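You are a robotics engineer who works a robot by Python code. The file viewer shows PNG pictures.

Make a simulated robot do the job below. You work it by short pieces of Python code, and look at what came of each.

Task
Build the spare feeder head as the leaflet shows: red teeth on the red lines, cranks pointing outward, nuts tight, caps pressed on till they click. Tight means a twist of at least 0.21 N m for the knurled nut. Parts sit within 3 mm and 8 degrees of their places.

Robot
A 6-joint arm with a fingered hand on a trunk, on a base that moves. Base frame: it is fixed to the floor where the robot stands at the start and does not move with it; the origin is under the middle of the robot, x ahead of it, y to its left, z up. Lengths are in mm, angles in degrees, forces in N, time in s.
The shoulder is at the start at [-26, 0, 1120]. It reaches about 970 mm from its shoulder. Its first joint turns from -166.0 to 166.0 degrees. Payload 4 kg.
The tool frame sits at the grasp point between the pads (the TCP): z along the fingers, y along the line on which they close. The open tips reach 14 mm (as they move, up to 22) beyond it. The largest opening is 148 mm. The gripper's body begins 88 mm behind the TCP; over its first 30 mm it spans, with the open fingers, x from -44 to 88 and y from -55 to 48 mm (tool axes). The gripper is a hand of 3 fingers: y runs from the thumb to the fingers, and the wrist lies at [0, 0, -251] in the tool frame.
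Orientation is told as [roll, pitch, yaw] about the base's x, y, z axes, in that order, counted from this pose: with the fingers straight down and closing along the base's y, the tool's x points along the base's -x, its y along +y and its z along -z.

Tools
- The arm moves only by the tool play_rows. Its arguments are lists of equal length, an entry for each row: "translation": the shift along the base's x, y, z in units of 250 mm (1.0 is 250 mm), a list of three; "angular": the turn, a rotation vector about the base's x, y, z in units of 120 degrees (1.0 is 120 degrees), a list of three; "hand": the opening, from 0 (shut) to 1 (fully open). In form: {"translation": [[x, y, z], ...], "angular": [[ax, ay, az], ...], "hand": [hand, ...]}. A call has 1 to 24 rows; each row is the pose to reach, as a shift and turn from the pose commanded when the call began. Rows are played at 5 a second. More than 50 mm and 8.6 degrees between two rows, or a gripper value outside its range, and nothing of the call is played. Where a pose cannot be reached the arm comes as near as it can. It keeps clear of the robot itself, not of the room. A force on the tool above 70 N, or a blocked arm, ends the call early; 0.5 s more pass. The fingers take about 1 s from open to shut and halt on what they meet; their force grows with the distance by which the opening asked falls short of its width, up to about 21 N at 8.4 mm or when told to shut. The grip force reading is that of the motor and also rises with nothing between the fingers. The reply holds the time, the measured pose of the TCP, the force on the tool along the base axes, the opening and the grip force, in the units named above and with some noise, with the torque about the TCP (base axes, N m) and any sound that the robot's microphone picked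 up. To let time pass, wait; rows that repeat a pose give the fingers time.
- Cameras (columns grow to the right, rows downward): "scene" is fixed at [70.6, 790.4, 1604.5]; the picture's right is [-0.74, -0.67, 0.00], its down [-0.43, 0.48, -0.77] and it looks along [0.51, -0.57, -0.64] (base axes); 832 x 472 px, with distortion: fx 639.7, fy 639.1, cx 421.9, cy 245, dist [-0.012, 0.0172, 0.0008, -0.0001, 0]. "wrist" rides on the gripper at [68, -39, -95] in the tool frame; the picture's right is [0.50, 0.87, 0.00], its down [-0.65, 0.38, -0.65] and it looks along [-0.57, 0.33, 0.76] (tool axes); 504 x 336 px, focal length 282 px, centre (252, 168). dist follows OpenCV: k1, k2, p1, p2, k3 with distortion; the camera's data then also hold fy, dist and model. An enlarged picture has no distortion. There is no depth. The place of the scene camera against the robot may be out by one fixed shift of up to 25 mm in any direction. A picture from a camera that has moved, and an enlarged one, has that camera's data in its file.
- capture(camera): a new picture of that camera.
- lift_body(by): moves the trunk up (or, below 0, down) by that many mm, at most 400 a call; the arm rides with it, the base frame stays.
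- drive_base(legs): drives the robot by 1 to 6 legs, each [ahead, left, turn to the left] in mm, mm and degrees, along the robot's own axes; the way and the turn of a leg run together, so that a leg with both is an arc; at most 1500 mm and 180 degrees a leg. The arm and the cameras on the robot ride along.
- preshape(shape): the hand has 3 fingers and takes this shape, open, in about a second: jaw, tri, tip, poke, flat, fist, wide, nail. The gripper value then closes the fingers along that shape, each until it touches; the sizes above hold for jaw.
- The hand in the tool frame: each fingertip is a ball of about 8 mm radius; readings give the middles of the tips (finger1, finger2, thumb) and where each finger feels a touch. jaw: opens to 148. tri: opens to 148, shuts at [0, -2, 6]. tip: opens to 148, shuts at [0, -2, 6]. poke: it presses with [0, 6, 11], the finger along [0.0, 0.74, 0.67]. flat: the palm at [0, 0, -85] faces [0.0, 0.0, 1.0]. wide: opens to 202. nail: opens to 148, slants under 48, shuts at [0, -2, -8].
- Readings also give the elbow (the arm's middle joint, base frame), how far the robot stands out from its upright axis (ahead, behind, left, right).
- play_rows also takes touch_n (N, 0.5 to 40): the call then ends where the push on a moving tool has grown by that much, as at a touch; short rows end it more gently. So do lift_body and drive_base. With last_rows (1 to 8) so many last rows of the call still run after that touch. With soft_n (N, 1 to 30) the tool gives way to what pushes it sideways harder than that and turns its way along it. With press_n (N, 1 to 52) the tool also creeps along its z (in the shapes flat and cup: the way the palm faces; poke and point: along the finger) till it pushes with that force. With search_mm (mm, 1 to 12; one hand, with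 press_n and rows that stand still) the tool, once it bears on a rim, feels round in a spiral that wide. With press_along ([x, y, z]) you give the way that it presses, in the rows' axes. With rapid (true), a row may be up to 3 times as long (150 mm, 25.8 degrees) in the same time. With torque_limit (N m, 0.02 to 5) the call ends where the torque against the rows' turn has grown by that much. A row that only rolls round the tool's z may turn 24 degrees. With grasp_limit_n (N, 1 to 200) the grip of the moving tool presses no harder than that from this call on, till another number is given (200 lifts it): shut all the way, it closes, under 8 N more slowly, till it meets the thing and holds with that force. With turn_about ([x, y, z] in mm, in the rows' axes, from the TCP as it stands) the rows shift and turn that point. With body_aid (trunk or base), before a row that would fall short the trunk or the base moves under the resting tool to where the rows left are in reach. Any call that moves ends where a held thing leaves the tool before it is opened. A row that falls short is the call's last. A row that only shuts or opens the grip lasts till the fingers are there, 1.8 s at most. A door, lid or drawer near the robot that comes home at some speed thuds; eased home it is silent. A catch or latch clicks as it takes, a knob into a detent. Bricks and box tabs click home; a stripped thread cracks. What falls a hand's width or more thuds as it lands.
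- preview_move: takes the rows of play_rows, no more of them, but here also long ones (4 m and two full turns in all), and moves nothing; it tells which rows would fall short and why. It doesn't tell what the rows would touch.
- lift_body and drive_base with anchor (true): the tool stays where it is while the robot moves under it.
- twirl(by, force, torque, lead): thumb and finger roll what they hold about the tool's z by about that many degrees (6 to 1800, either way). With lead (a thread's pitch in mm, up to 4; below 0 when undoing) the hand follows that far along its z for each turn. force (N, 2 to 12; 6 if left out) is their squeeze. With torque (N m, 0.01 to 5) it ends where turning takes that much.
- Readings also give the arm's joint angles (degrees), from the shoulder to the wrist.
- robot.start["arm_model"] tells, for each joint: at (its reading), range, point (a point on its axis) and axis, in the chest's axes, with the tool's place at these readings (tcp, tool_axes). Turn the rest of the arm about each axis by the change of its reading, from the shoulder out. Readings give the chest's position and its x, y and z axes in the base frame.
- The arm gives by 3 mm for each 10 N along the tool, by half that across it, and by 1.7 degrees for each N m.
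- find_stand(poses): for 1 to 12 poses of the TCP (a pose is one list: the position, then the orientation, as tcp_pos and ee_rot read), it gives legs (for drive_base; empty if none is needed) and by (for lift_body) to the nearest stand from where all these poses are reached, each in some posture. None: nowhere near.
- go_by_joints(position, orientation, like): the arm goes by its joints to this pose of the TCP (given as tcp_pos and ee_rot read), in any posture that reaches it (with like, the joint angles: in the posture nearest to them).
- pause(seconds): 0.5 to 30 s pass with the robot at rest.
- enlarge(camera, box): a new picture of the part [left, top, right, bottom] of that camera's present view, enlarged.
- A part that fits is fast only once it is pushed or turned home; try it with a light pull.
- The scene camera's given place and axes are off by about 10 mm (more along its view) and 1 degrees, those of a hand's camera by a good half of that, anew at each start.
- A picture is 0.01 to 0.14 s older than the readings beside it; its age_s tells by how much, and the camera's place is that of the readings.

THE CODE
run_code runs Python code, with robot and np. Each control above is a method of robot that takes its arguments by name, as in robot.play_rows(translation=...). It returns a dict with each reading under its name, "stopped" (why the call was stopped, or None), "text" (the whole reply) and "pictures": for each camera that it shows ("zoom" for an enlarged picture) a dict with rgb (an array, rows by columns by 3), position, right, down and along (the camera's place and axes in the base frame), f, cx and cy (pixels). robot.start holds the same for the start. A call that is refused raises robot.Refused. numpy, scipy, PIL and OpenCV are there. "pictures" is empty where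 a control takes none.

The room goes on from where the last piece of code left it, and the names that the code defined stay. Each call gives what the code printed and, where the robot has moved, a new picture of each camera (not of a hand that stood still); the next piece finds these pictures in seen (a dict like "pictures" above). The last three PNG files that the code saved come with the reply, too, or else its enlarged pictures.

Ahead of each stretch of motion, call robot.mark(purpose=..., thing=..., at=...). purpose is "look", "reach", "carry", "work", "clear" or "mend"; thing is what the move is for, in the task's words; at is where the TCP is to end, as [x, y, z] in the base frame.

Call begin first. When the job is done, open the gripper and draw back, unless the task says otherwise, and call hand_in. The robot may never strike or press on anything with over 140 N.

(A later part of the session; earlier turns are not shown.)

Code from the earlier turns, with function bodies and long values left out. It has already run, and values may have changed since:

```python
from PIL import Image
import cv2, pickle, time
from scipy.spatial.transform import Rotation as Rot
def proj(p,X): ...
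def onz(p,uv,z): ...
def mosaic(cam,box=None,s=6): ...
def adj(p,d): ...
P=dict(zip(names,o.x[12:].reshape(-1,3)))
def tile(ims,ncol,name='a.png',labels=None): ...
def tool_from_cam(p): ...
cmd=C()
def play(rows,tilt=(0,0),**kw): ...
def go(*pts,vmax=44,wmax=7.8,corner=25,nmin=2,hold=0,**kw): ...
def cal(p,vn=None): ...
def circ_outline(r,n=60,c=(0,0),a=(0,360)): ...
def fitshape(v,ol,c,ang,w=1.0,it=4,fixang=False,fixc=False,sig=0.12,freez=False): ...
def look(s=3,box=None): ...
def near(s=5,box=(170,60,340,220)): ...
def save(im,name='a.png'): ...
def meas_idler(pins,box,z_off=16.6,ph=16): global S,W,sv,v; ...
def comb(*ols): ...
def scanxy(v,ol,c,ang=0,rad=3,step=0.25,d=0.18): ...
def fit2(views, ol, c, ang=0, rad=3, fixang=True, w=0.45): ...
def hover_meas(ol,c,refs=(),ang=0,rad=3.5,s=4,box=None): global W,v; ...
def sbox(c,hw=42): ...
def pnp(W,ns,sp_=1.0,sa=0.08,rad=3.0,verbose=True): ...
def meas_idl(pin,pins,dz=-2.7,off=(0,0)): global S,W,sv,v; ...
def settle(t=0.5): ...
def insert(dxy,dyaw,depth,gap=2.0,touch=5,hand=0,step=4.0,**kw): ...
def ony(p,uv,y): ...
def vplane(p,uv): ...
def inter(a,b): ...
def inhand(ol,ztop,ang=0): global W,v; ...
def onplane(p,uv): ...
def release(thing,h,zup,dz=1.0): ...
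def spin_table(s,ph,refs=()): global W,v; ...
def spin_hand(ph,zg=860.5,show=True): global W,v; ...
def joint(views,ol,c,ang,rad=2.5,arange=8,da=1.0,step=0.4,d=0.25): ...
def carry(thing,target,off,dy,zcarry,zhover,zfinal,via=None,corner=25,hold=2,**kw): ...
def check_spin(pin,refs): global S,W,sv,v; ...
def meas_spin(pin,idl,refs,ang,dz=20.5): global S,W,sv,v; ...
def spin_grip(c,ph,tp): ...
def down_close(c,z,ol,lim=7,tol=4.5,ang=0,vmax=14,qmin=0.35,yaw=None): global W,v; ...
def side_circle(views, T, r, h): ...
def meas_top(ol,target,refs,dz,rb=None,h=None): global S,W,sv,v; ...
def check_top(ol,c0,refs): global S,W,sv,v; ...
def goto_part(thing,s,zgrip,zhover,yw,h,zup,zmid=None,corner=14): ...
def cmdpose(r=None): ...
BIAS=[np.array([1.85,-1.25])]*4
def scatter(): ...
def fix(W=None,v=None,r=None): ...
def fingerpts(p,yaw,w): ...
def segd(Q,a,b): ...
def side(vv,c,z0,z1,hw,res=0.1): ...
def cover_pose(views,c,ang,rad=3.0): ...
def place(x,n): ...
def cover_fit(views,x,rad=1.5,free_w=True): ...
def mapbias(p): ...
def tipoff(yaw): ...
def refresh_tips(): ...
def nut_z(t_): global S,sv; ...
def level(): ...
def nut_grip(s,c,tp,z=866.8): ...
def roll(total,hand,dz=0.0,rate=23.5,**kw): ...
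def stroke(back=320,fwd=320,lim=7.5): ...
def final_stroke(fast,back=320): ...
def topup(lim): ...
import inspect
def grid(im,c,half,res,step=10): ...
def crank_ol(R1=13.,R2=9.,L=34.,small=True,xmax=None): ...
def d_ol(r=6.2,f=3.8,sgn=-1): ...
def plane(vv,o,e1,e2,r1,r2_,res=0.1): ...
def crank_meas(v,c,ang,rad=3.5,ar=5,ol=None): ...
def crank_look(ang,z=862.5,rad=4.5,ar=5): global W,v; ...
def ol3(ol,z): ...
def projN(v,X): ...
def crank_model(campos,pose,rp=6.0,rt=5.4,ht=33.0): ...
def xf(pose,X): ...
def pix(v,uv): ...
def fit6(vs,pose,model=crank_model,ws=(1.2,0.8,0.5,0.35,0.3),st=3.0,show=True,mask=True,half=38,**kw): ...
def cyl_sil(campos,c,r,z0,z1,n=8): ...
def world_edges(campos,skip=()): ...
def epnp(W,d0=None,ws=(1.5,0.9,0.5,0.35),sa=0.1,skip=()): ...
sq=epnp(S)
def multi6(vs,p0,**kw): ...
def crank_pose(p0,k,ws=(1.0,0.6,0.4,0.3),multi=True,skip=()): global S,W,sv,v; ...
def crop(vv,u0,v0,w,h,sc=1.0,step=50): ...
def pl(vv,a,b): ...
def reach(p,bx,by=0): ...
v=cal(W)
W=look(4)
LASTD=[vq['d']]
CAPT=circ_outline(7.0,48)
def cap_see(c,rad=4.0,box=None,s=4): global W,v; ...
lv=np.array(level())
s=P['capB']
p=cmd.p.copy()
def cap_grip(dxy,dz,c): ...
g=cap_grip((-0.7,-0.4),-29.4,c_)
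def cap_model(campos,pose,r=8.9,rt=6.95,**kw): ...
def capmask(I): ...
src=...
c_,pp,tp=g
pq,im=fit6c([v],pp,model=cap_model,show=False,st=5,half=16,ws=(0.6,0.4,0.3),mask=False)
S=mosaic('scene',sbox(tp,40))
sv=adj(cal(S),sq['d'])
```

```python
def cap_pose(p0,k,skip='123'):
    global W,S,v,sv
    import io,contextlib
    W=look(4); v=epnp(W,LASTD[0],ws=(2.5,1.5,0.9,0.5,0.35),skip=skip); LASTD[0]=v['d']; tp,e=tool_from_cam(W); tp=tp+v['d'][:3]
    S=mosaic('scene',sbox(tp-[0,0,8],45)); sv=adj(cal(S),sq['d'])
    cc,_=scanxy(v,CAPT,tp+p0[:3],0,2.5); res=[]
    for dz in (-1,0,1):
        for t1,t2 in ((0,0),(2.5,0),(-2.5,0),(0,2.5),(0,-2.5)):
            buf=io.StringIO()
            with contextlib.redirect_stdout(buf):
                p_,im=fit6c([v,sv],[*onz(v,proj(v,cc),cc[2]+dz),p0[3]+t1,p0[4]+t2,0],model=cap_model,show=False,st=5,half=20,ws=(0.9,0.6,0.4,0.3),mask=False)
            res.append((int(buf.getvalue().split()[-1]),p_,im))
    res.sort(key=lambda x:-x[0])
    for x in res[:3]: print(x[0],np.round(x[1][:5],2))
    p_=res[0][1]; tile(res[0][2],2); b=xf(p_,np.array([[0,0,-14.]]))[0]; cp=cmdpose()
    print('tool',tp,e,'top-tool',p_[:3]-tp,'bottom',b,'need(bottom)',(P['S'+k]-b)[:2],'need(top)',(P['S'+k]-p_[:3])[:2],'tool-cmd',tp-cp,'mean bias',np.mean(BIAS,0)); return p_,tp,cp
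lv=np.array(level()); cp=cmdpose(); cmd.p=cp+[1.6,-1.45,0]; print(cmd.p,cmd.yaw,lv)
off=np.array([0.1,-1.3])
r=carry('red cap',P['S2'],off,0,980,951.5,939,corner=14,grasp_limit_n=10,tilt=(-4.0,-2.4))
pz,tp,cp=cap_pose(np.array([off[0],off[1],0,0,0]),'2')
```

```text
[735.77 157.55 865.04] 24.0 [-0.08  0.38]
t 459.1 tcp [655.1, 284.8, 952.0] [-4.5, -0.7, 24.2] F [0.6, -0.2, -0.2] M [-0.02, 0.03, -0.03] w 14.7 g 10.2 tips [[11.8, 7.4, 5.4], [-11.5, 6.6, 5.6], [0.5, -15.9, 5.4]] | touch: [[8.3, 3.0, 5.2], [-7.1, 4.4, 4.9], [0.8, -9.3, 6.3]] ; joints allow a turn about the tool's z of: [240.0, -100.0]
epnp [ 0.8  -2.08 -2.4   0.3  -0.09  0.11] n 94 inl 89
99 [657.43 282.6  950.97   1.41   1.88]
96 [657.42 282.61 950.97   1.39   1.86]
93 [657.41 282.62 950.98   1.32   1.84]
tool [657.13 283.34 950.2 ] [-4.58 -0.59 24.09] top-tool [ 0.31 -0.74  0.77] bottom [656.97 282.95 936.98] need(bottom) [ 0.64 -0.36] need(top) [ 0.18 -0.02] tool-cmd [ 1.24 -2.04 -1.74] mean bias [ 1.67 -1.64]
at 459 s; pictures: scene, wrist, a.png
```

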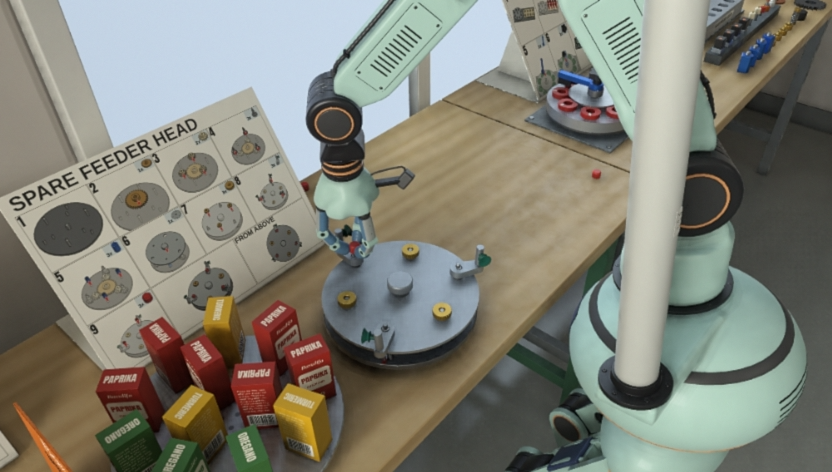

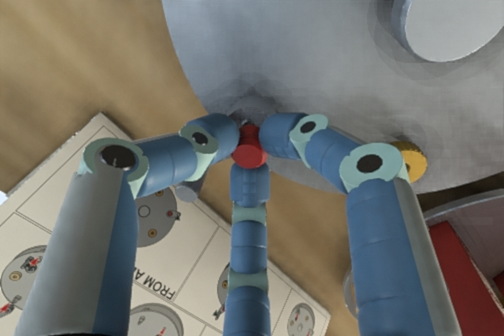

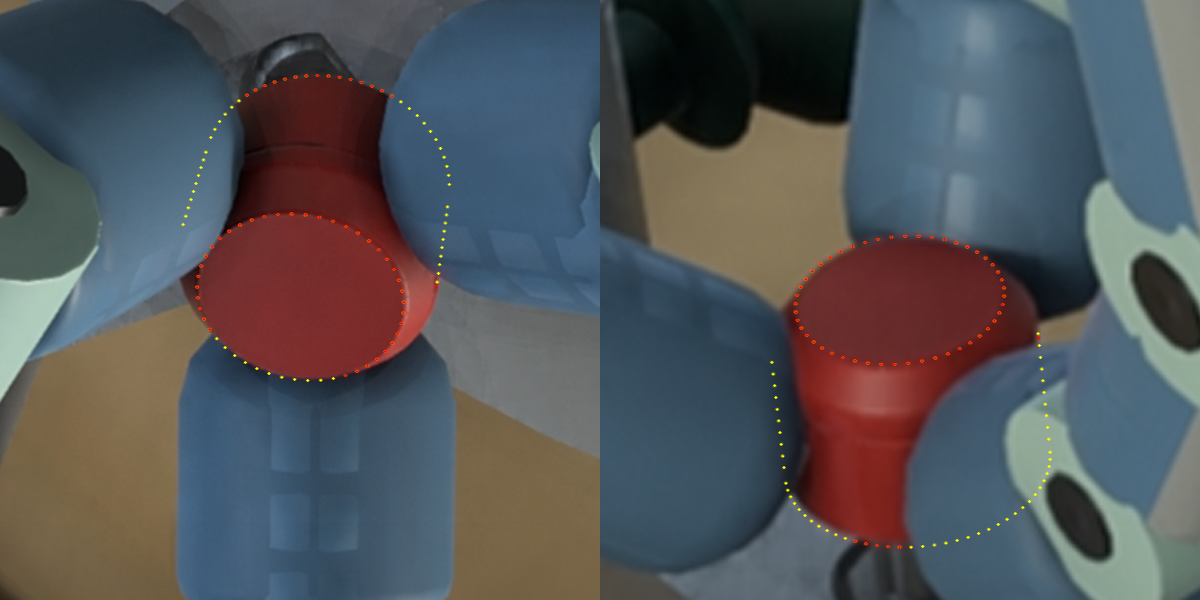

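```python
BIAS.append(np.array([1.24,-2.04]))
r=play([(*(cmd.p+[0.35,-0.45,-d]),cmd.yaw,0) for d in (1.0,2.5,4,5.5,7,8.5,10,11.5,13)],touch_n=3.5)
pz,tp,cp=cap_pose(np.array([0.3,-0.7,0.7,1.4,1.9]),'2')
```

```text
t 461.7 tcp [656.1, 283.7, 941.2] [-4.5, -0.8, 24.2] F [1.1, -0.9, 0.6] M [0.0, 0.0, -0.01] w 14.8 g 9.9 tips [[11.8, 5.5, 4.5], [-12.0, 6.0, 4.9], [0.5, -15.9, 5.4]] | touch: [[7.9, 2.8, 4.9], [-6.8, 3.1, 5.2], [-0.5, -10.5, 6.0]] ; joints allow a turn about the tool's z of: [240.0, -100.0] ; stopped in row 9: the force on the tool changed by as much as was asked; the commanded pose now lies on the row's line, as far along as the tool got
epnp [ 1.59 -2.86 -1.03  0.13 -0.06  0.07] n 87 inl 83
103 [657.81 281.86 941.25   2.25   1.25]
103 [657.8  281.88 941.26   2.09   1.19]
99 [657.8  281.87 941.26   1.93   0.89]
tool [657.46 283.2  940.39] [-4.46 -0.72 24.16] top-tool [ 0.35 -1.34  0.86] bottom [657.51 282.41 927.26] need(bottom) [0.1  0.17] need(top) [-0.21  0.72] tool-cmd [ 1.46 -1.83  0.05] mean bias [ 1.64 -1.67]
at 462 s; pictures: scene, wrist, a.png
```

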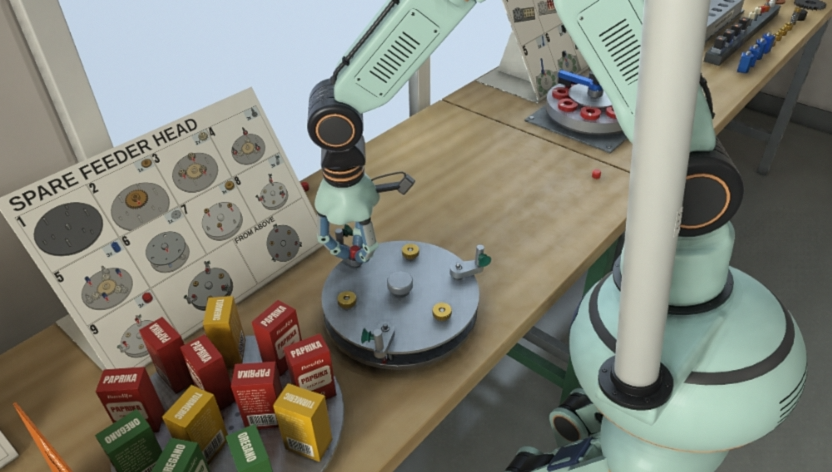

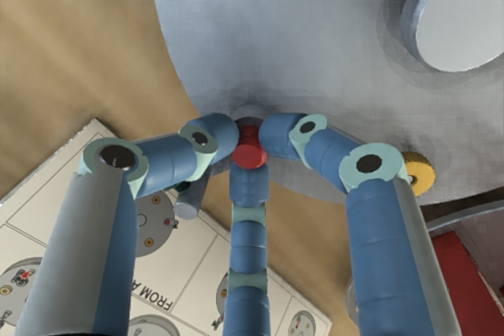

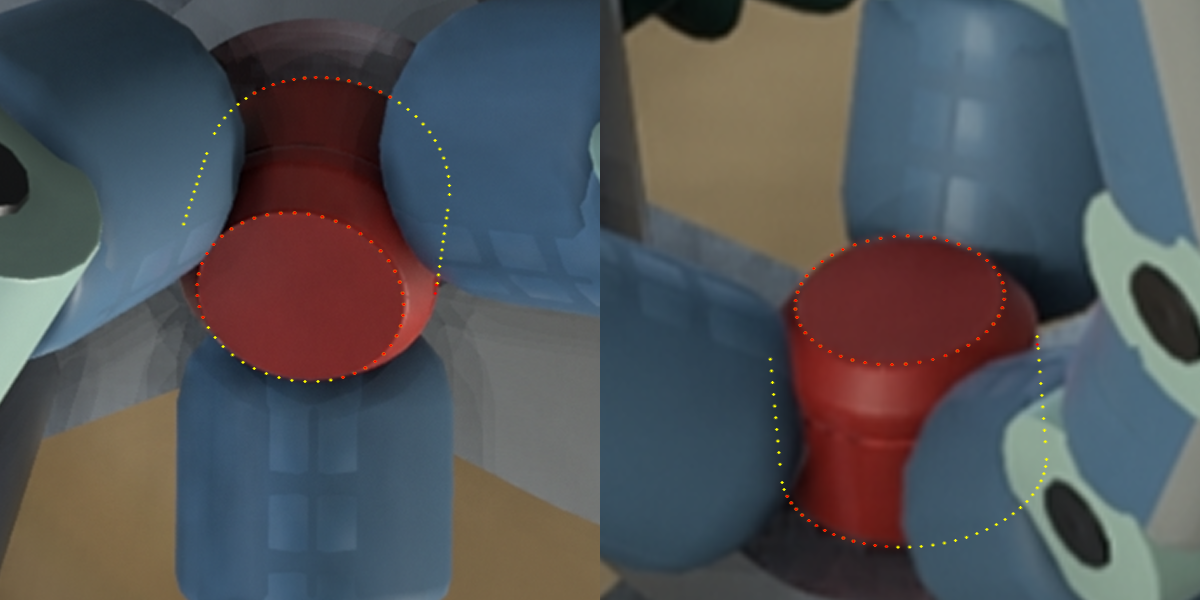

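```python
robot.mark(purpose='work',thing='red cap',at=[657.6,282.6,939.0])
r=play([(*cmd.p,cmd.yaw,0)]*6,press_n=18,press_along=[0,0,-1],grasp_limit_n=200); print(r['text'])
pz,tp,cp=cap_pose(np.array([0.3,-1.2,0.8,1.4,1.0]),'2')
```

```text
t 463.1 tcp [656.1, 284.9, 939.7] [-4.3, -0.9, 24.1] F [-0.8, -0.4, 17.8] M [0.13, 0.03, -0.03] w 16.2 g 20.9 tips [[11.3, 5.5, 4.2], [-11.2, 4.0, 4.3], [0.5, -15.9, 5.4]] | mean force: [-0.31, -0.23, 13.97] ; touch: [[8.3, 3.9, 7.1], [-6.6, 5.3, 6.9], [0.1, -9.4, 5.5]] ; joints allow a turn about the tool's z of: [240.0, -100.0] ; heard: snap
time_s: 463.1
tcp_pos: [656.1, 284.9, 939.7]
ee_rot: [-4.3, -0.9, 24.1]
contact_force: [-0.8, -0.4, 17.8]
mean force: [-0.31, -0.23, 13.97]
wrist_torque: [0.13, 0.03, -0.03]
width: 16.2
grasp_force: 20.9
shape: tip
fingertips: [[11.3, 5.5, 4.2], [-11.2, 4.0, 4.3], [0.5, -15.9, 5.4]]
touch: [[8.3, 3.9, 7.1], [-6.6, 5.3, 6.9], [0.1, -9.4, 5.5]]
joint angles: [-36.2, 22.4, 0.0, 111.2, -13.8, 40.8, -67.5]
elbow: [451.7, 137.1, 1429.8]
joints allow a turn about the tool's z of: [240.0, -100.0]
trunk travel left (down, up): [-270.0, 47.0]
robot x, y, heading: [289.6, 32.5, -0.2]
stands out: [412.0, 282.0, 351.0, 260.0]
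chest position: [236.2, 31.6, 1123.9]
chest axes: [[0.9906, 0.0009, -0.1368], [-0.0008, 1.0, 0.0006], [0.1368, -0.0004, 0.9906]]
heard: snap
epnp [ 1.42 -1.73  0.05  0.07 -0.17  0.06] n 86 inl 85
96 [657.97 282.37 940.18   1.29   0.36]
94 [657.96 282.37 940.19   1.32   0.43]
94 [657.95 282.37 940.19   1.19   0.34]
tool [657.11 284.11 938.37] [-4.16 -0.92 24.14] top-tool [ 0.86 -1.75  1.81] bottom [657.88 282.68 926.18] need(bottom) [-0.27 -0.1 ] need(top) [-0.36  0.22] tool-cmd [ 1.2  -1.73  5.51] mean bias [ 1.64 -1.67]
at 463 s; pictures: scene, wrist, a.png
```

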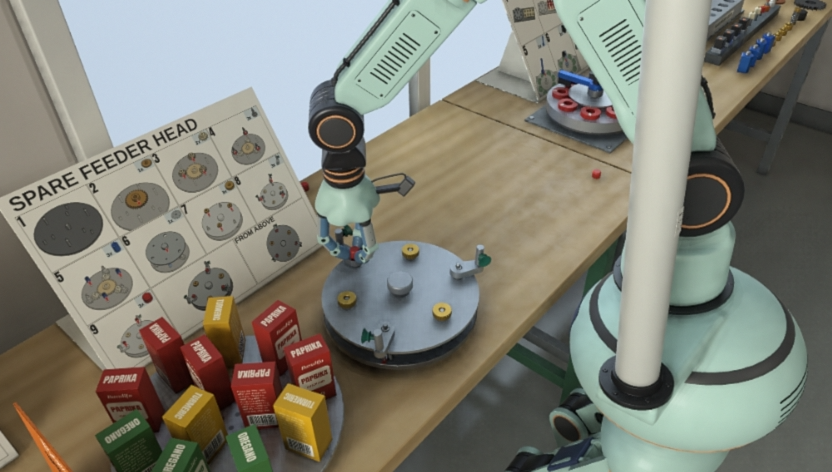

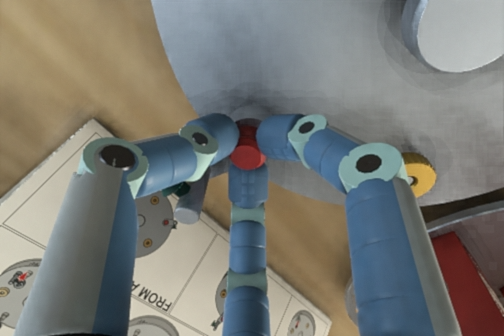

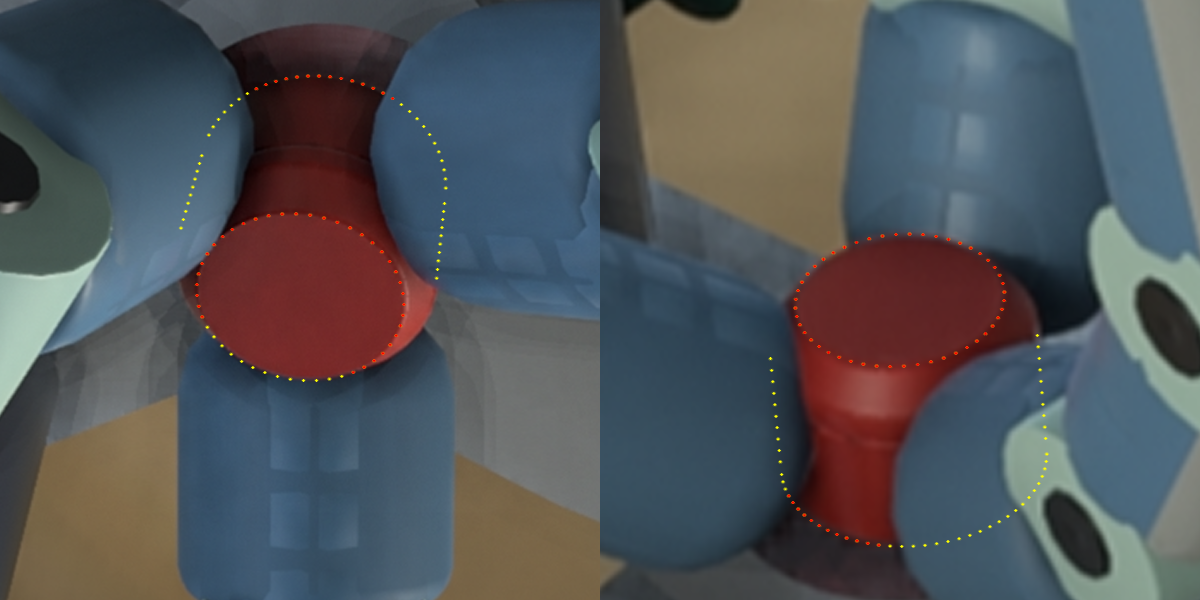

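```python
r=play([(*cmd.p,cmd.yaw,0)]*5,press_n=3,press_along=[0,0,1])
pz,tp,cp=cap_pose(np.array([0.8,-1.6,1.5,1.3,0.4]),'2')
```

```text
t 464.3 tcp [657.0, 285.8, 944.5] [-4.5, -0.6, 24.1] F [0.9, 0.1, -1.4] M [-0.05, -0.04, 0.03] w 15.7 g 20.8 tips [[11.3, 5.5, 4.2], [-10.8, 6.3, 4.1], [0.5, -15.9, 5.4]] | mean force: [0.25, -0.15, 1.0] ; touch: [[6.8, 4.7, 4.7], [-6.6, 3.6, 4.6], [-0.1, -10.0, 5.1]] ; joints allow a turn about the tool's z of: [240.0, -100.0]
epnp [ 1.25 -2.77 -0.81  0.11 -0.16  0.06] n 88 inl 86
83 [658.51 282.   945.01   1.47   0.94]
83 [658.51 282.02 945.     1.4    0.91]
81 [658.5  282.02 945.02   1.27   0.69]
tool [657.65 283.49 943.82] [-4.43 -0.63 24.17] top-tool [ 0.86 -1.49  1.19] bottom [658.28 282.36 931.02] need(bottom) [-0.67  0.22] need(top) [-0.9   0.58] tool-cmd [ 1.36 -2.   -1.43] mean bias [ 1.64 -1.67]
at 464 s; pictures: scene, wrist, a.png
```

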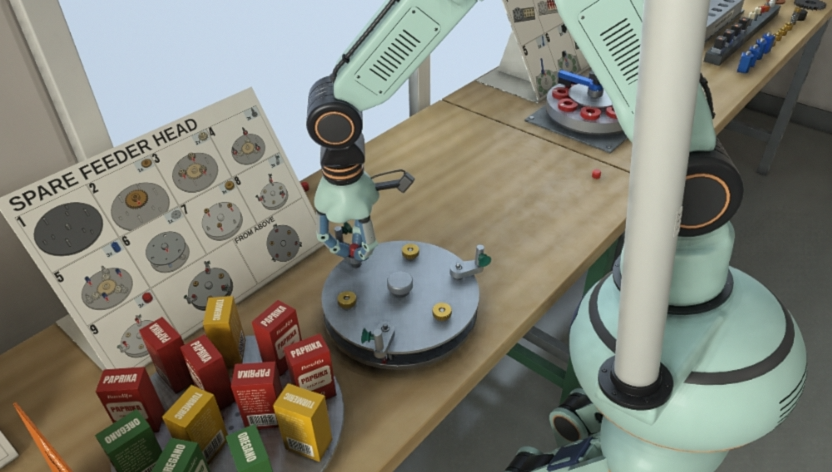

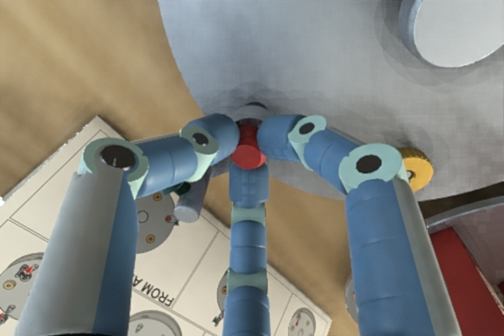

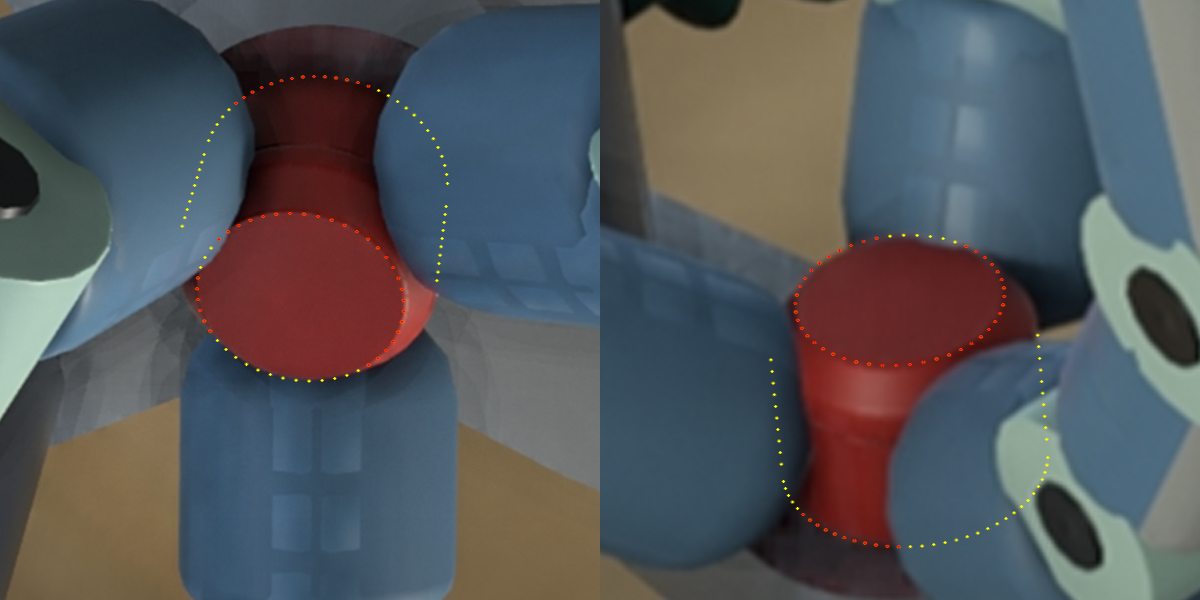

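```python
r=play([(*(cmd.p+[0,0,-d]),cmd.yaw,0) for d in (2.5,4.5,6.5,8.5,10)],touch_n=5)
pz,tp,cp=cap_pose(np.array([0.8,-1.5,1.3,1.3,0.4]),'2')
```

```text
t 465.9 tcp [656.5, 285.3, 938.4] [-4.4, -0.7, 24.1] F [0.4, 1.5, 0.2] M [0.0, 0.02, -0.02] w 15.8 g 20.8 tips [[11.3, 5.5, 4.2], [-10.8, 6.3, 4.1], [0.5, -15.9, 5.4]] | touch: [[8.2, 4.0, 4.9], [-7.6, 3.6, 5.1], [-0.5, -10.2, 5.6]] ; joints allow a turn about the tool's z of: [240.0, -100.0] ; stopped in row 5: the force on the tool changed by as much as was asked; the commanded pose now lies on the row's line, as far along as the tool got
epnp [ 0.81 -1.93 -1.12  0.08 -0.12  0.11] n 87 inl 83
84 [657.64 282.13 940.19   1.32  -0.1 ]
83 [657.6  282.14 940.24   0.77  -0.38]
81 [657.63 282.13 940.22   1.25  -0.11]
tool [656.96 283.85 938.8 ] [-4.34 -0.67 24.12] top-tool [ 0.67 -1.72  1.39] bottom [657.66 282.45 926.19] need(bottom) [-0.05  0.13] need(top) [-0.03  0.46] tool-cmd [ 0.67 -1.63 -0.85] mean bias [ 1.64 -1.67]
at 466 s; pictures: scene, wrist, a.png
```

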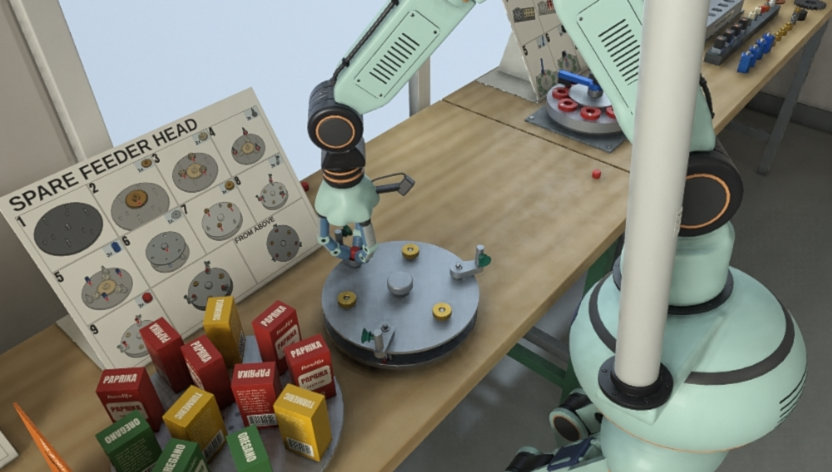

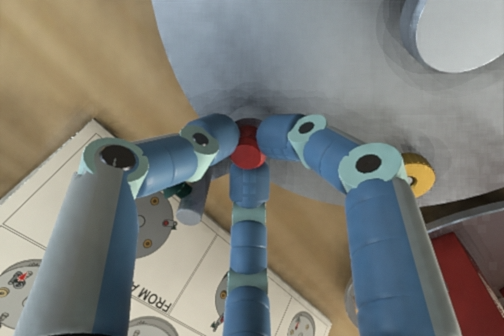

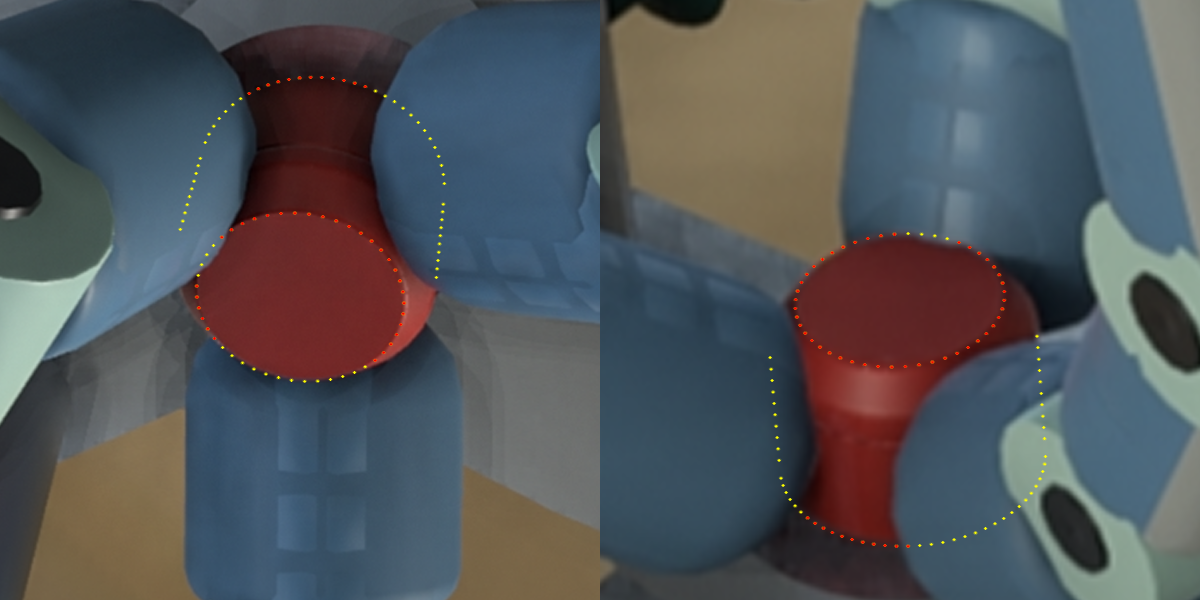

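```python
release('red cap',0.22,985); print(cmd.p,cmd.yaw)
s=P['capC']; robot.mark(purpose='reach',thing='second red cap',at=[float(s[0]),float(s[1]),865.6]); p=cmd.p.copy(); yw=cmd.yaw
r=go((p[0],p[1],987,yw,0.22),(790,160,977,yw,0.22),(s[0],s[1],930,yw,0.22),(s[0],s[1],895,yw,0.22),corner=14,hold=1)
c_,pp,tp=cap_see(s,6); print(cmdpose(),cmd.p)
S=mosaic('scene',sbox([*P['S2'][:2],930],55)); sv=adj(cal(S),sq['d']); pq,im=fit6([sv],[*P['S2'][:2],925.8,0,1,1],rt=5.7,show=False)
tile([np.array(Image.open('a.png')),im[0]],2)
```

```text
t 467.6 tcp [656.2, 283.9, 939.8] [-4.5, -0.6, 24.1] F [0.0, -0.4, 0.2] M [0.01, 0.02, 0.01] w 33.8 g 0.1 tips [[20.6, 11.4, 5.6], [-22.8, 12.7, 5.2], [0.3, -23.4, 6.5]] | mean force: [0.05, 0.76, 0.48] ; joints allow a turn about the tool's z of: [240.0, -100.0]
[657.07 283.7  938.96] 24.1292437658243
t 470.5 tcp [947.1, 152.7, 896.9] [-4.4, -0.6, 24.1] F [1.2, -0.2, -0.8] M [-0.01, -0.01, 0.0] w 33.7 g 0.0 tips [[20.6, 11.4, 5.6], [-21.4, 12.0, 6.1], [0.3, -23.4, 6.5]] | joints allow a turn about the tool's z of: [270.0, -70.0]
pose [950.86 153.06 864.14   1.43  -0.76  -1.17] sd [ 0.1   0.12  0.26  0.22  0.17 20.09] n 100 inl 79
cap [950.7  152.91 864.5 ] q 0.85 off -0.05 tool [949.05 152.29 896.91] [-4.51 -0.65 24.1 ] cap-tool [  1.65   0.61 -32.41] fit6-tool [  1.81   0.76 -32.77]
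[947.73 152.33 895.91] [948.9 151.1 895. ]
pose [656.63 283.84 927.44   0.25   2.25   1.26] sd [0.42 0.36 0.49 0.06 0.07 0.07] n 201 inl 195
at 470 s; pictures: scene, wrist, a.png
```

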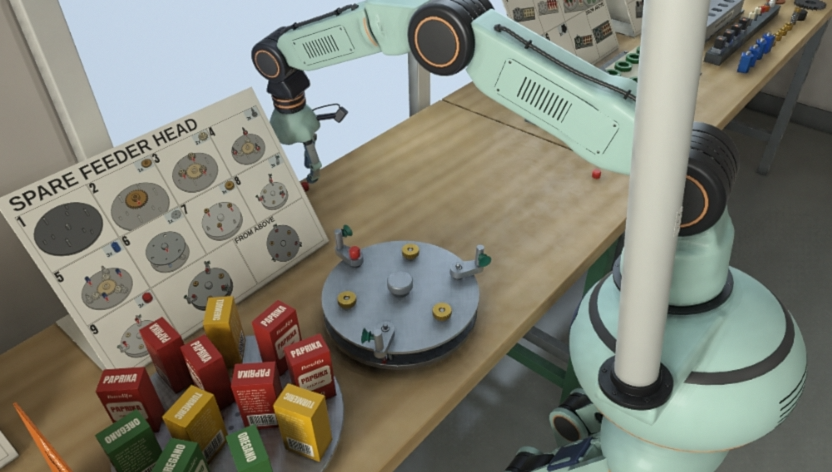

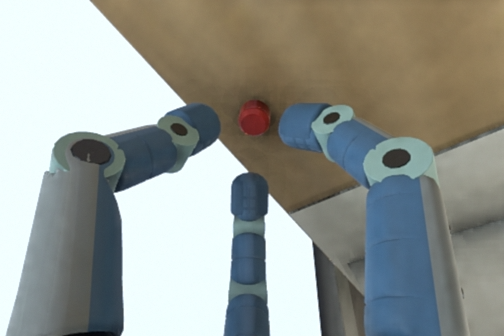

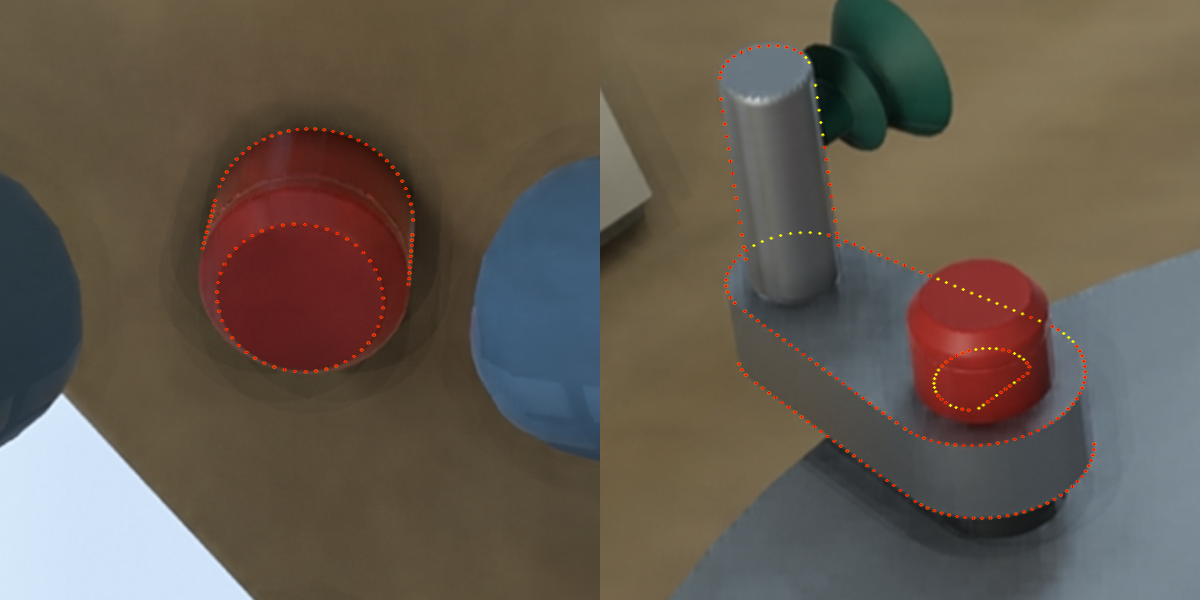

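```python
g=cap_grip((2.0,0.6),-30.2,c_)
if g:
    c_,pp,tp=g; pq,im=fit6c([v],pp,model=cap_model,show=True,st=5,half=16,ws=(0.6,0.4,0.3),mask=False); print(pq[:3]-tp)
```

```text
t 471.7 tcp [950.2, 154.1, 866.1] [-4.5, -0.6, 24.1] F [-0.7, -0.1, -0.3] M [-0.01, 0.05, 0.0] w 33.7 g 0.0 tips [[20.6, 11.4, 5.6], [-21.4, 12.0, 6.1], [0.3, -23.4, 6.5]] | joints allow a turn about the tool's z of: [270.0, -70.0]
pose [950.37 153.37 864.63   1.06  -0.4   -1.4 ] sd [ 0.1   0.11  0.21  0.18  0.17 20.14] n 100 inl 70
cap [950.38 153.37 864.5 ] q 0.77 off -0.05 tool [951.01 154.61 866.05] [-4.44 -0.57 24.18] cap-tool [-0.63 -1.24 -1.55] fit6-tool [-0.64 -1.23 -1.42]
t 473.2 tcp [950.1, 154.1, 865.9] [-4.5, -0.6, 24.1] F [-0.6, 0.3, 0.6] M [0.01, 0.0, 0.03] w 15.5 g 7.3 tips [[12.3, 7.7, 5.4], [-12.1, 6.9, 6.0], [0.3, -14.9, 5.0]] | mean force: [0.01, 0.17, 0.2] ; touch: [[7.8, 3.5, 6.8], [-7.3, 4.3, 5.6], [1.1, -9.2, 4.8]] ; joints allow a turn about the tool's z of: [270.0, -70.0]
pose [950.75 153.67 864.15  -0.39  -2.05   7.54] sd [ 0.24  0.26  0.47  0.22  0.23 23.61] n 95 inl 67
cap [950.61 153.35 864.5 ] q 0.75 off 0.04 tool [950.93 154.51 865.86] [-4.44 -0.58 24.17] cap-tool [-0.33 -1.16 -1.36] fit6-tool [-0.18 -0.84 -1.71]
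pose [950.79 153.7  864.07  -0.74  -2.46   8.3 ] sd [ 0.09  0.09  0.18  0.21  0.24 19.99] n 65 inl 57
[-0.14 -0.81 -1.79]
at 473 s; pictures: scene, wrist, a.png
```

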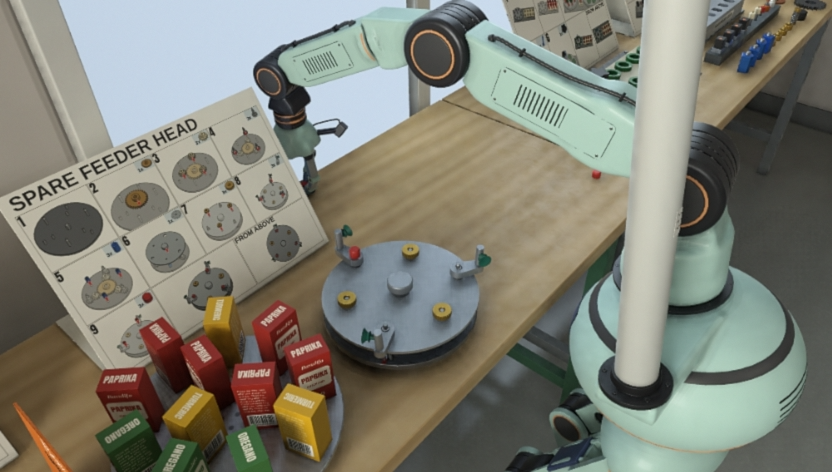

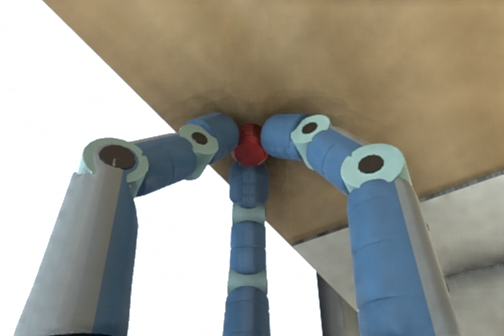

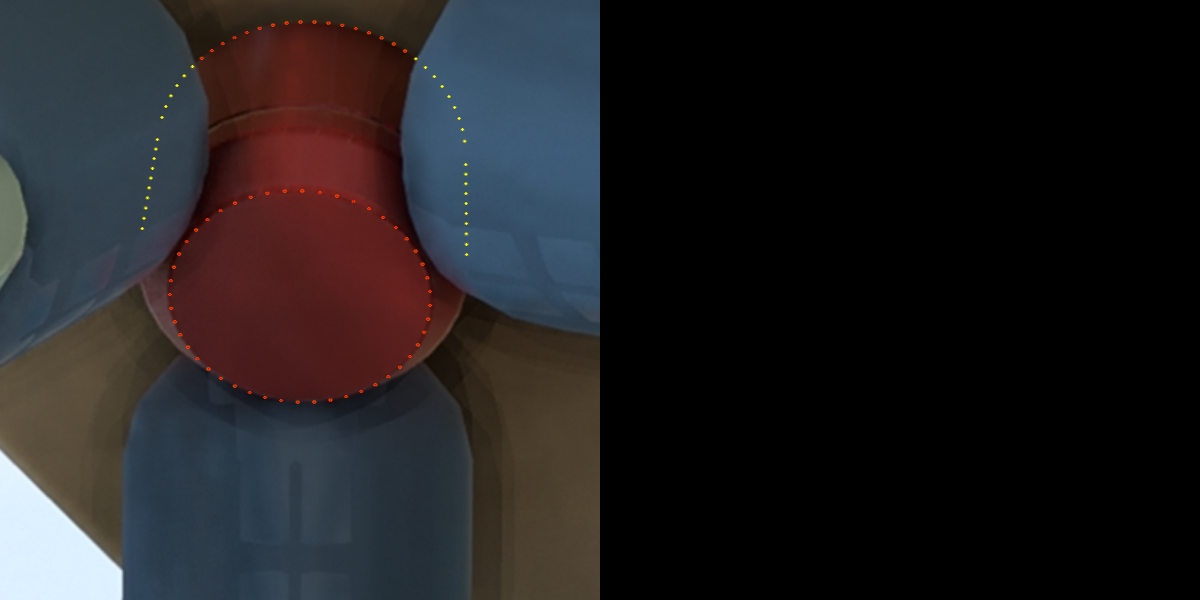

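```python
cp=cmdpose(); cmd.p=cp+[1.5,-2.1,0]; print(cmd.p,cmd.yaw)
off=np.array([0.1,-0.8]); t=P['S3'][:2]-off; p=cmd.p.copy(); yw=cmd.yaw
robot.mark(purpose='carry',thing='second red cap',at=[float(t[0]),float(t[1]),941.0])
r=go((p[0],p[1],895,yw,0),(790,160,981,yw,0),(t[0],t[1],981,yw,0),(t[0],t[1],952.5,yw,0),corner=14,hold=2,grasp_limit_n=9)
pz,tp,cp=cap_pose(np.array([off[0],off[1],-1.3,0,0]),'3')
```

```text
[951.52 151.03 865.71] 24.1292437658243
t 476.7 tcp [508.5, 368.0, 952.3] [-4.5, -0.7, 24.1] F [-0.4, -0.5, -0.8] M [-0.03, 0.0, 0.01] w 16.0 g 9.6 tips [[11.7, 6.6, 4.7], [-11.7, 6.2, 5.4], [0.3, -14.9, 5.0]] | mean force: [0.27, 0.23, -0.28] ; touch: [[7.5, 3.6, 6.3], [-7.8, 4.5, 5.9], [1.5, -9.0, 4.3]] ; joints allow a turn about the tool's z of: [210.0, -130.0]
epnp [ 1.1  -1.83 -0.62  0.09 -0.01  0.05] n 109 inl 95
92 [509.82 365.88 950.46  -0.81  -4.83]
91 [509.82 365.88 950.46  -0.8   -4.74]
91 [509.82 365.88 950.46  -0.84  -4.8 ]
tool [510.07 366.61 951.6 ] [-4.63 -0.64 24.04] top-tool [-0.25 -0.74 -1.14] bottom [511.   365.68 936.51] need(bottom) [ 0.67 -2.16] need(top) [ 1.85 -2.36] tool-cmd [ 0.02  0.2  -0.83] mean bias [ 1.64 -1.67]
at 477 s; pictures: scene, wrist, a.png
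```

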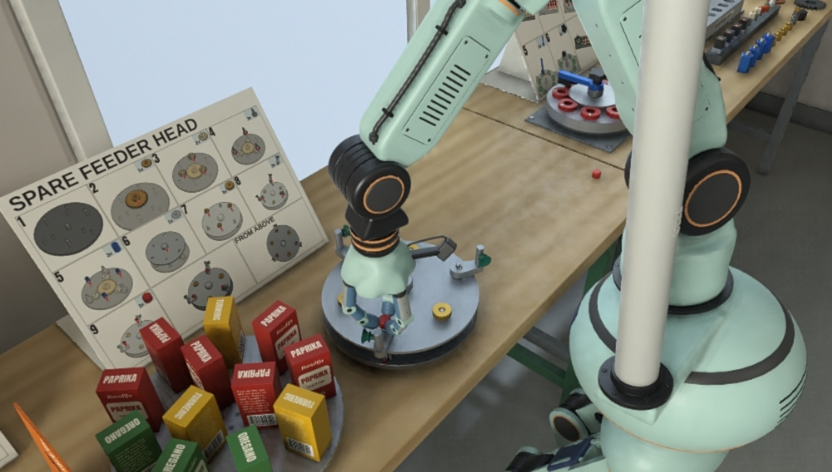

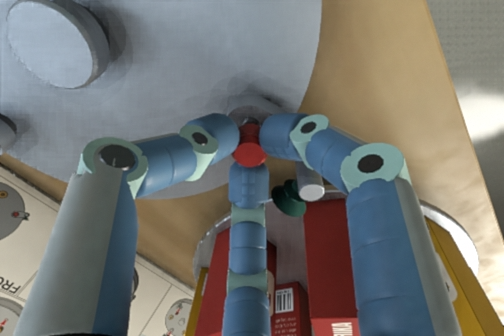

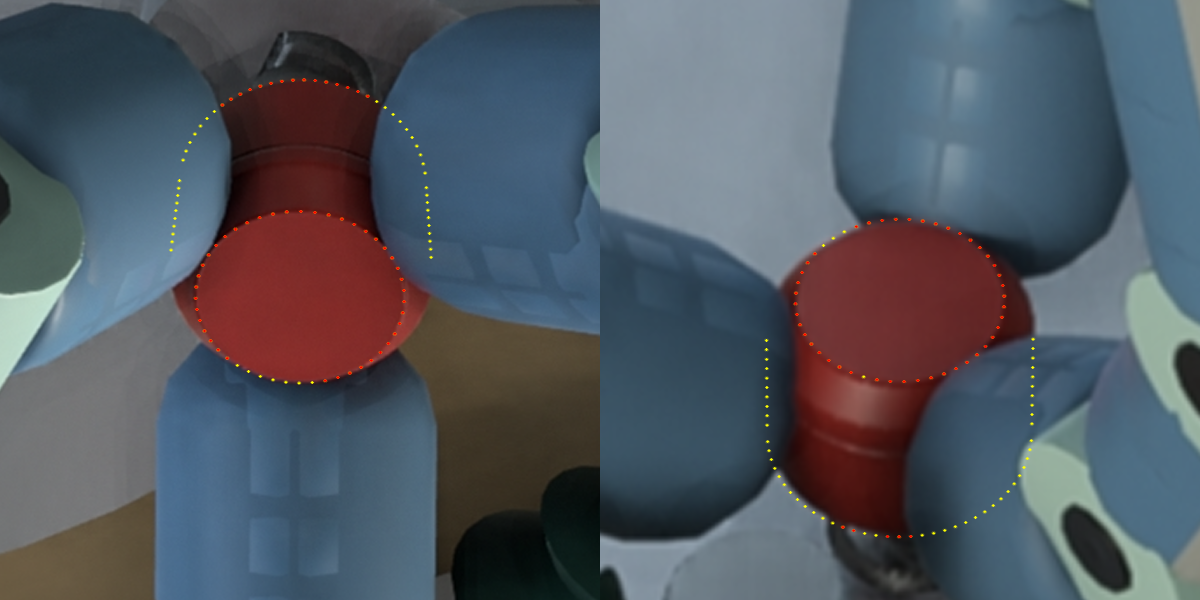

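```python
BIAS.append(np.array([0.02,0.2]))
p=cmd.p+[0.9,-0.9,-0.3]
r=play([(*(0.5*(p+cmd.p)),cmd.yaw,0),(*p,cmd.yaw,0),(*p,cmd.yaw,0)],tilt=(0.8,4.4))
pz,tp,cp=cap_pose(np.array([-0.3,-0.7,-1.2,0,0]),'3')
```

```text
t 477.6 tcp [511.1, 366.3, 952.8] [-2.3, 2.9, 24.1] F [-0.1, -0.3, -0.2] M [0.03, -0.01, 0.02] w 16.0 g 8.8 tips [[11.7, 6.6, 4.7], [-11.7, 6.2, 5.4], [0.3, -14.9, 5.0]] | touch: [[8.2, 3.3, 5.0], [-8.2, 3.7, 6.0], [0.6, -9.4, 4.6]] ; joints allow a turn about the tool's z of: [220.0, -120.0]
epnp [ 0.44 -2.05 -1.12  0.01 -0.08 -0.17] n 116 inl 96
77 [512.42 363.66 950.69  -0.34  -1.17]
73 [512.43 363.66 950.68  -0.44  -1.32]
73 [512.4  363.65 950.69  -0.4   -1.38]
tool [512.42 364.71 951.9 ] [-2.3   2.88 24.13] top-tool [-0.   -1.05 -1.21] bottom [512.7  363.57 936.69] need(bottom) [-1.03 -0.05] need(top) [-0.75 -0.13] tool-cmd [ 1.47 -0.79 -0.23] mean bias [ 1.52 -1.53]
at 478 s; pictures: scene, wrist, a.png
```

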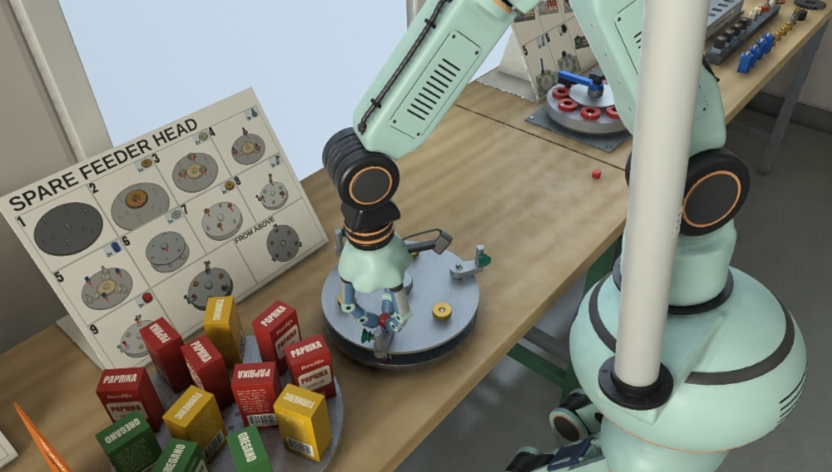

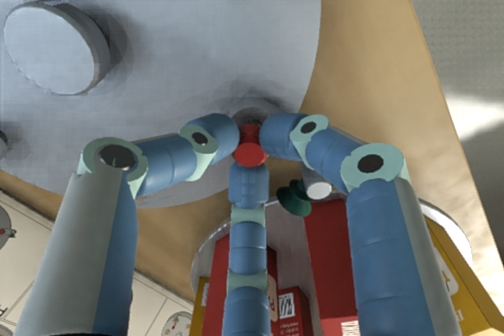

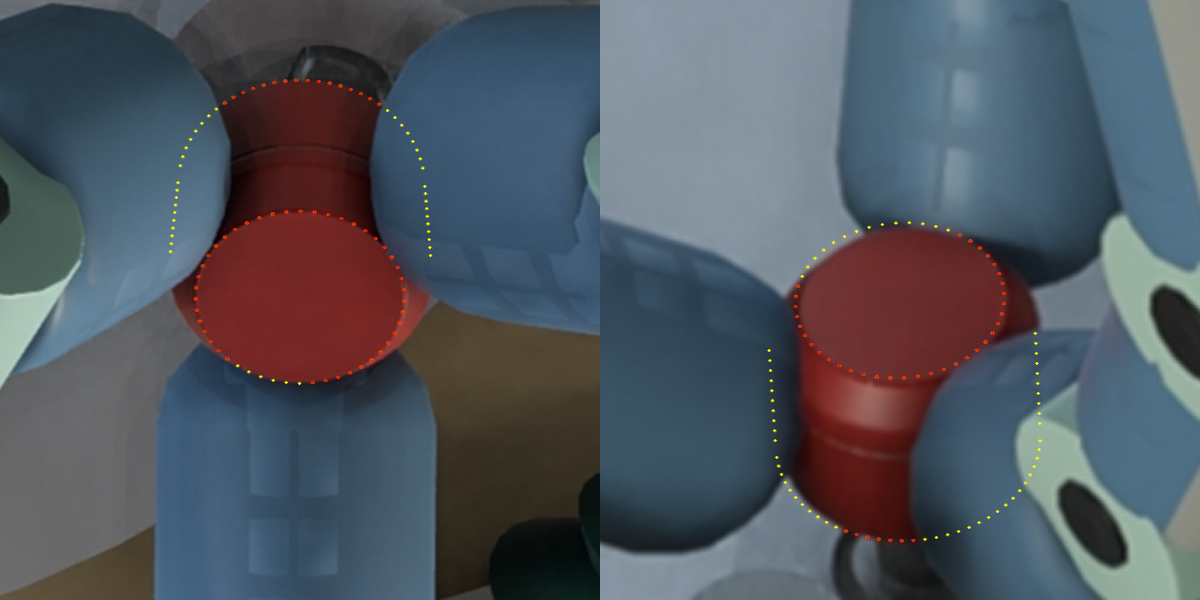

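```python
BIAS.append(np.array([1.47,-0.79]))
r=play([(*(cmd.p+[-0.7,0.1,-d]),cmd.yaw,0) for d in (1.0,2.5,4,5.5,7,8.5,10,11.5,13)],touch_n=3.5)
pz,tp,cp=cap_pose(np.array([0,-1.0,-1.2,0,-1]),'3')
if pz[2]<943:
    robot.mark(purpose='work',thing='second red cap',at=[511.7,363.5,941.0])
    r=play([(*cmd.p,cmd.yaw,0)]*5,press_n=18,press_along=[0,0,-1],grasp_limit_n=200)
    pz,tp,cp=cap_pose(np.array([0,-1.0,-0.5,0,-1]),'3')
```

```text
t 479.9 tcp [510.8, 365.0, 942.9] [-2.3, 2.9, 24.2] F [-0.4, 0.4, -0.7] M [0.0, 0.01, 0.01] w 15.4 g 9.0 tips [[11.6, 7.0, 6.0], [-11.7, 6.2, 5.4], [0.3, -14.9, 5.0]] | touch: [[7.2, 3.8, 5.8], [-7.7, 3.3, 4.9], [0.9, -8.6, 4.9]] ; joints allow a turn about the tool's z of: [220.0, -120.0] ; heard: snap ; stopped in row 9: the force on the tool changed by as much as was asked; the commanded pose now lies on the row's line, as far along as the tool got
epnp [ 1.53 -2.05  1.29 -0.03 -0.07 -0.16] n 94 inl 87
67 [511.37 363.49 940.61  -0.33  -2.58]
67 [511.36 363.49 940.61  -0.29  -2.7 ]
67 [511.36 363.49 940.62  -0.34  -2.65]
tool [511.61 364.76 941.99] [-2.24  2.93 24.12] top-tool [-0.24 -1.26 -1.37] bottom [512.   363.42 926.63] need(bottom) [-0.33  0.11] need(top) [0.3  0.03] tool-cmd [ 1.29 -0.7  -0.77] mean bias [ 1.52 -1.48]
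t 481.2 tcp [509.8, 366.6, 940.8] [-2.1, 2.7, 24.1] F [1.5, -1.3, 17.4] M [0.02, 0.03, 0.02] w 18.1 g 20.4 tips [[12.2, 6.4, 3.6], [-10.8, 4.7, 3.6], [0.5, -14.6, 3.3]] | mean force: [1.23, -0.48, 14.07] ; touch: [[7.8, 3.7, 5.4], [-8.2, 2.9, 6.6], [1.5, -10.3, 4.4]] ; joints allow a turn about the tool's z of: [220.0, -120.0]
epnp [ 1.36 -1.72 -0.62  0.07 -0.03 -0.16] n 91 inl 82
68 [511.76 363.53 940.32   0.75  -2.26]
67 [511.76 363.51 940.35   0.29  -2.48]
67 [511.76 363.52 940.36   0.49  -2.35]
tool [511.96 365.05 938.71] [-2.24  2.72 24.13] top-tool [-0.2  -1.52  1.61] bottom [512.31 363.71 926.33] need(bottom) [-0.64 -0.19] need(top) [-0.09 -0.  ] tool-cmd [ 2.3  -0.92  6.49] mean bias [ 1.52 -1.48]
at 481 s; pictures: scene, wrist, a.png
```

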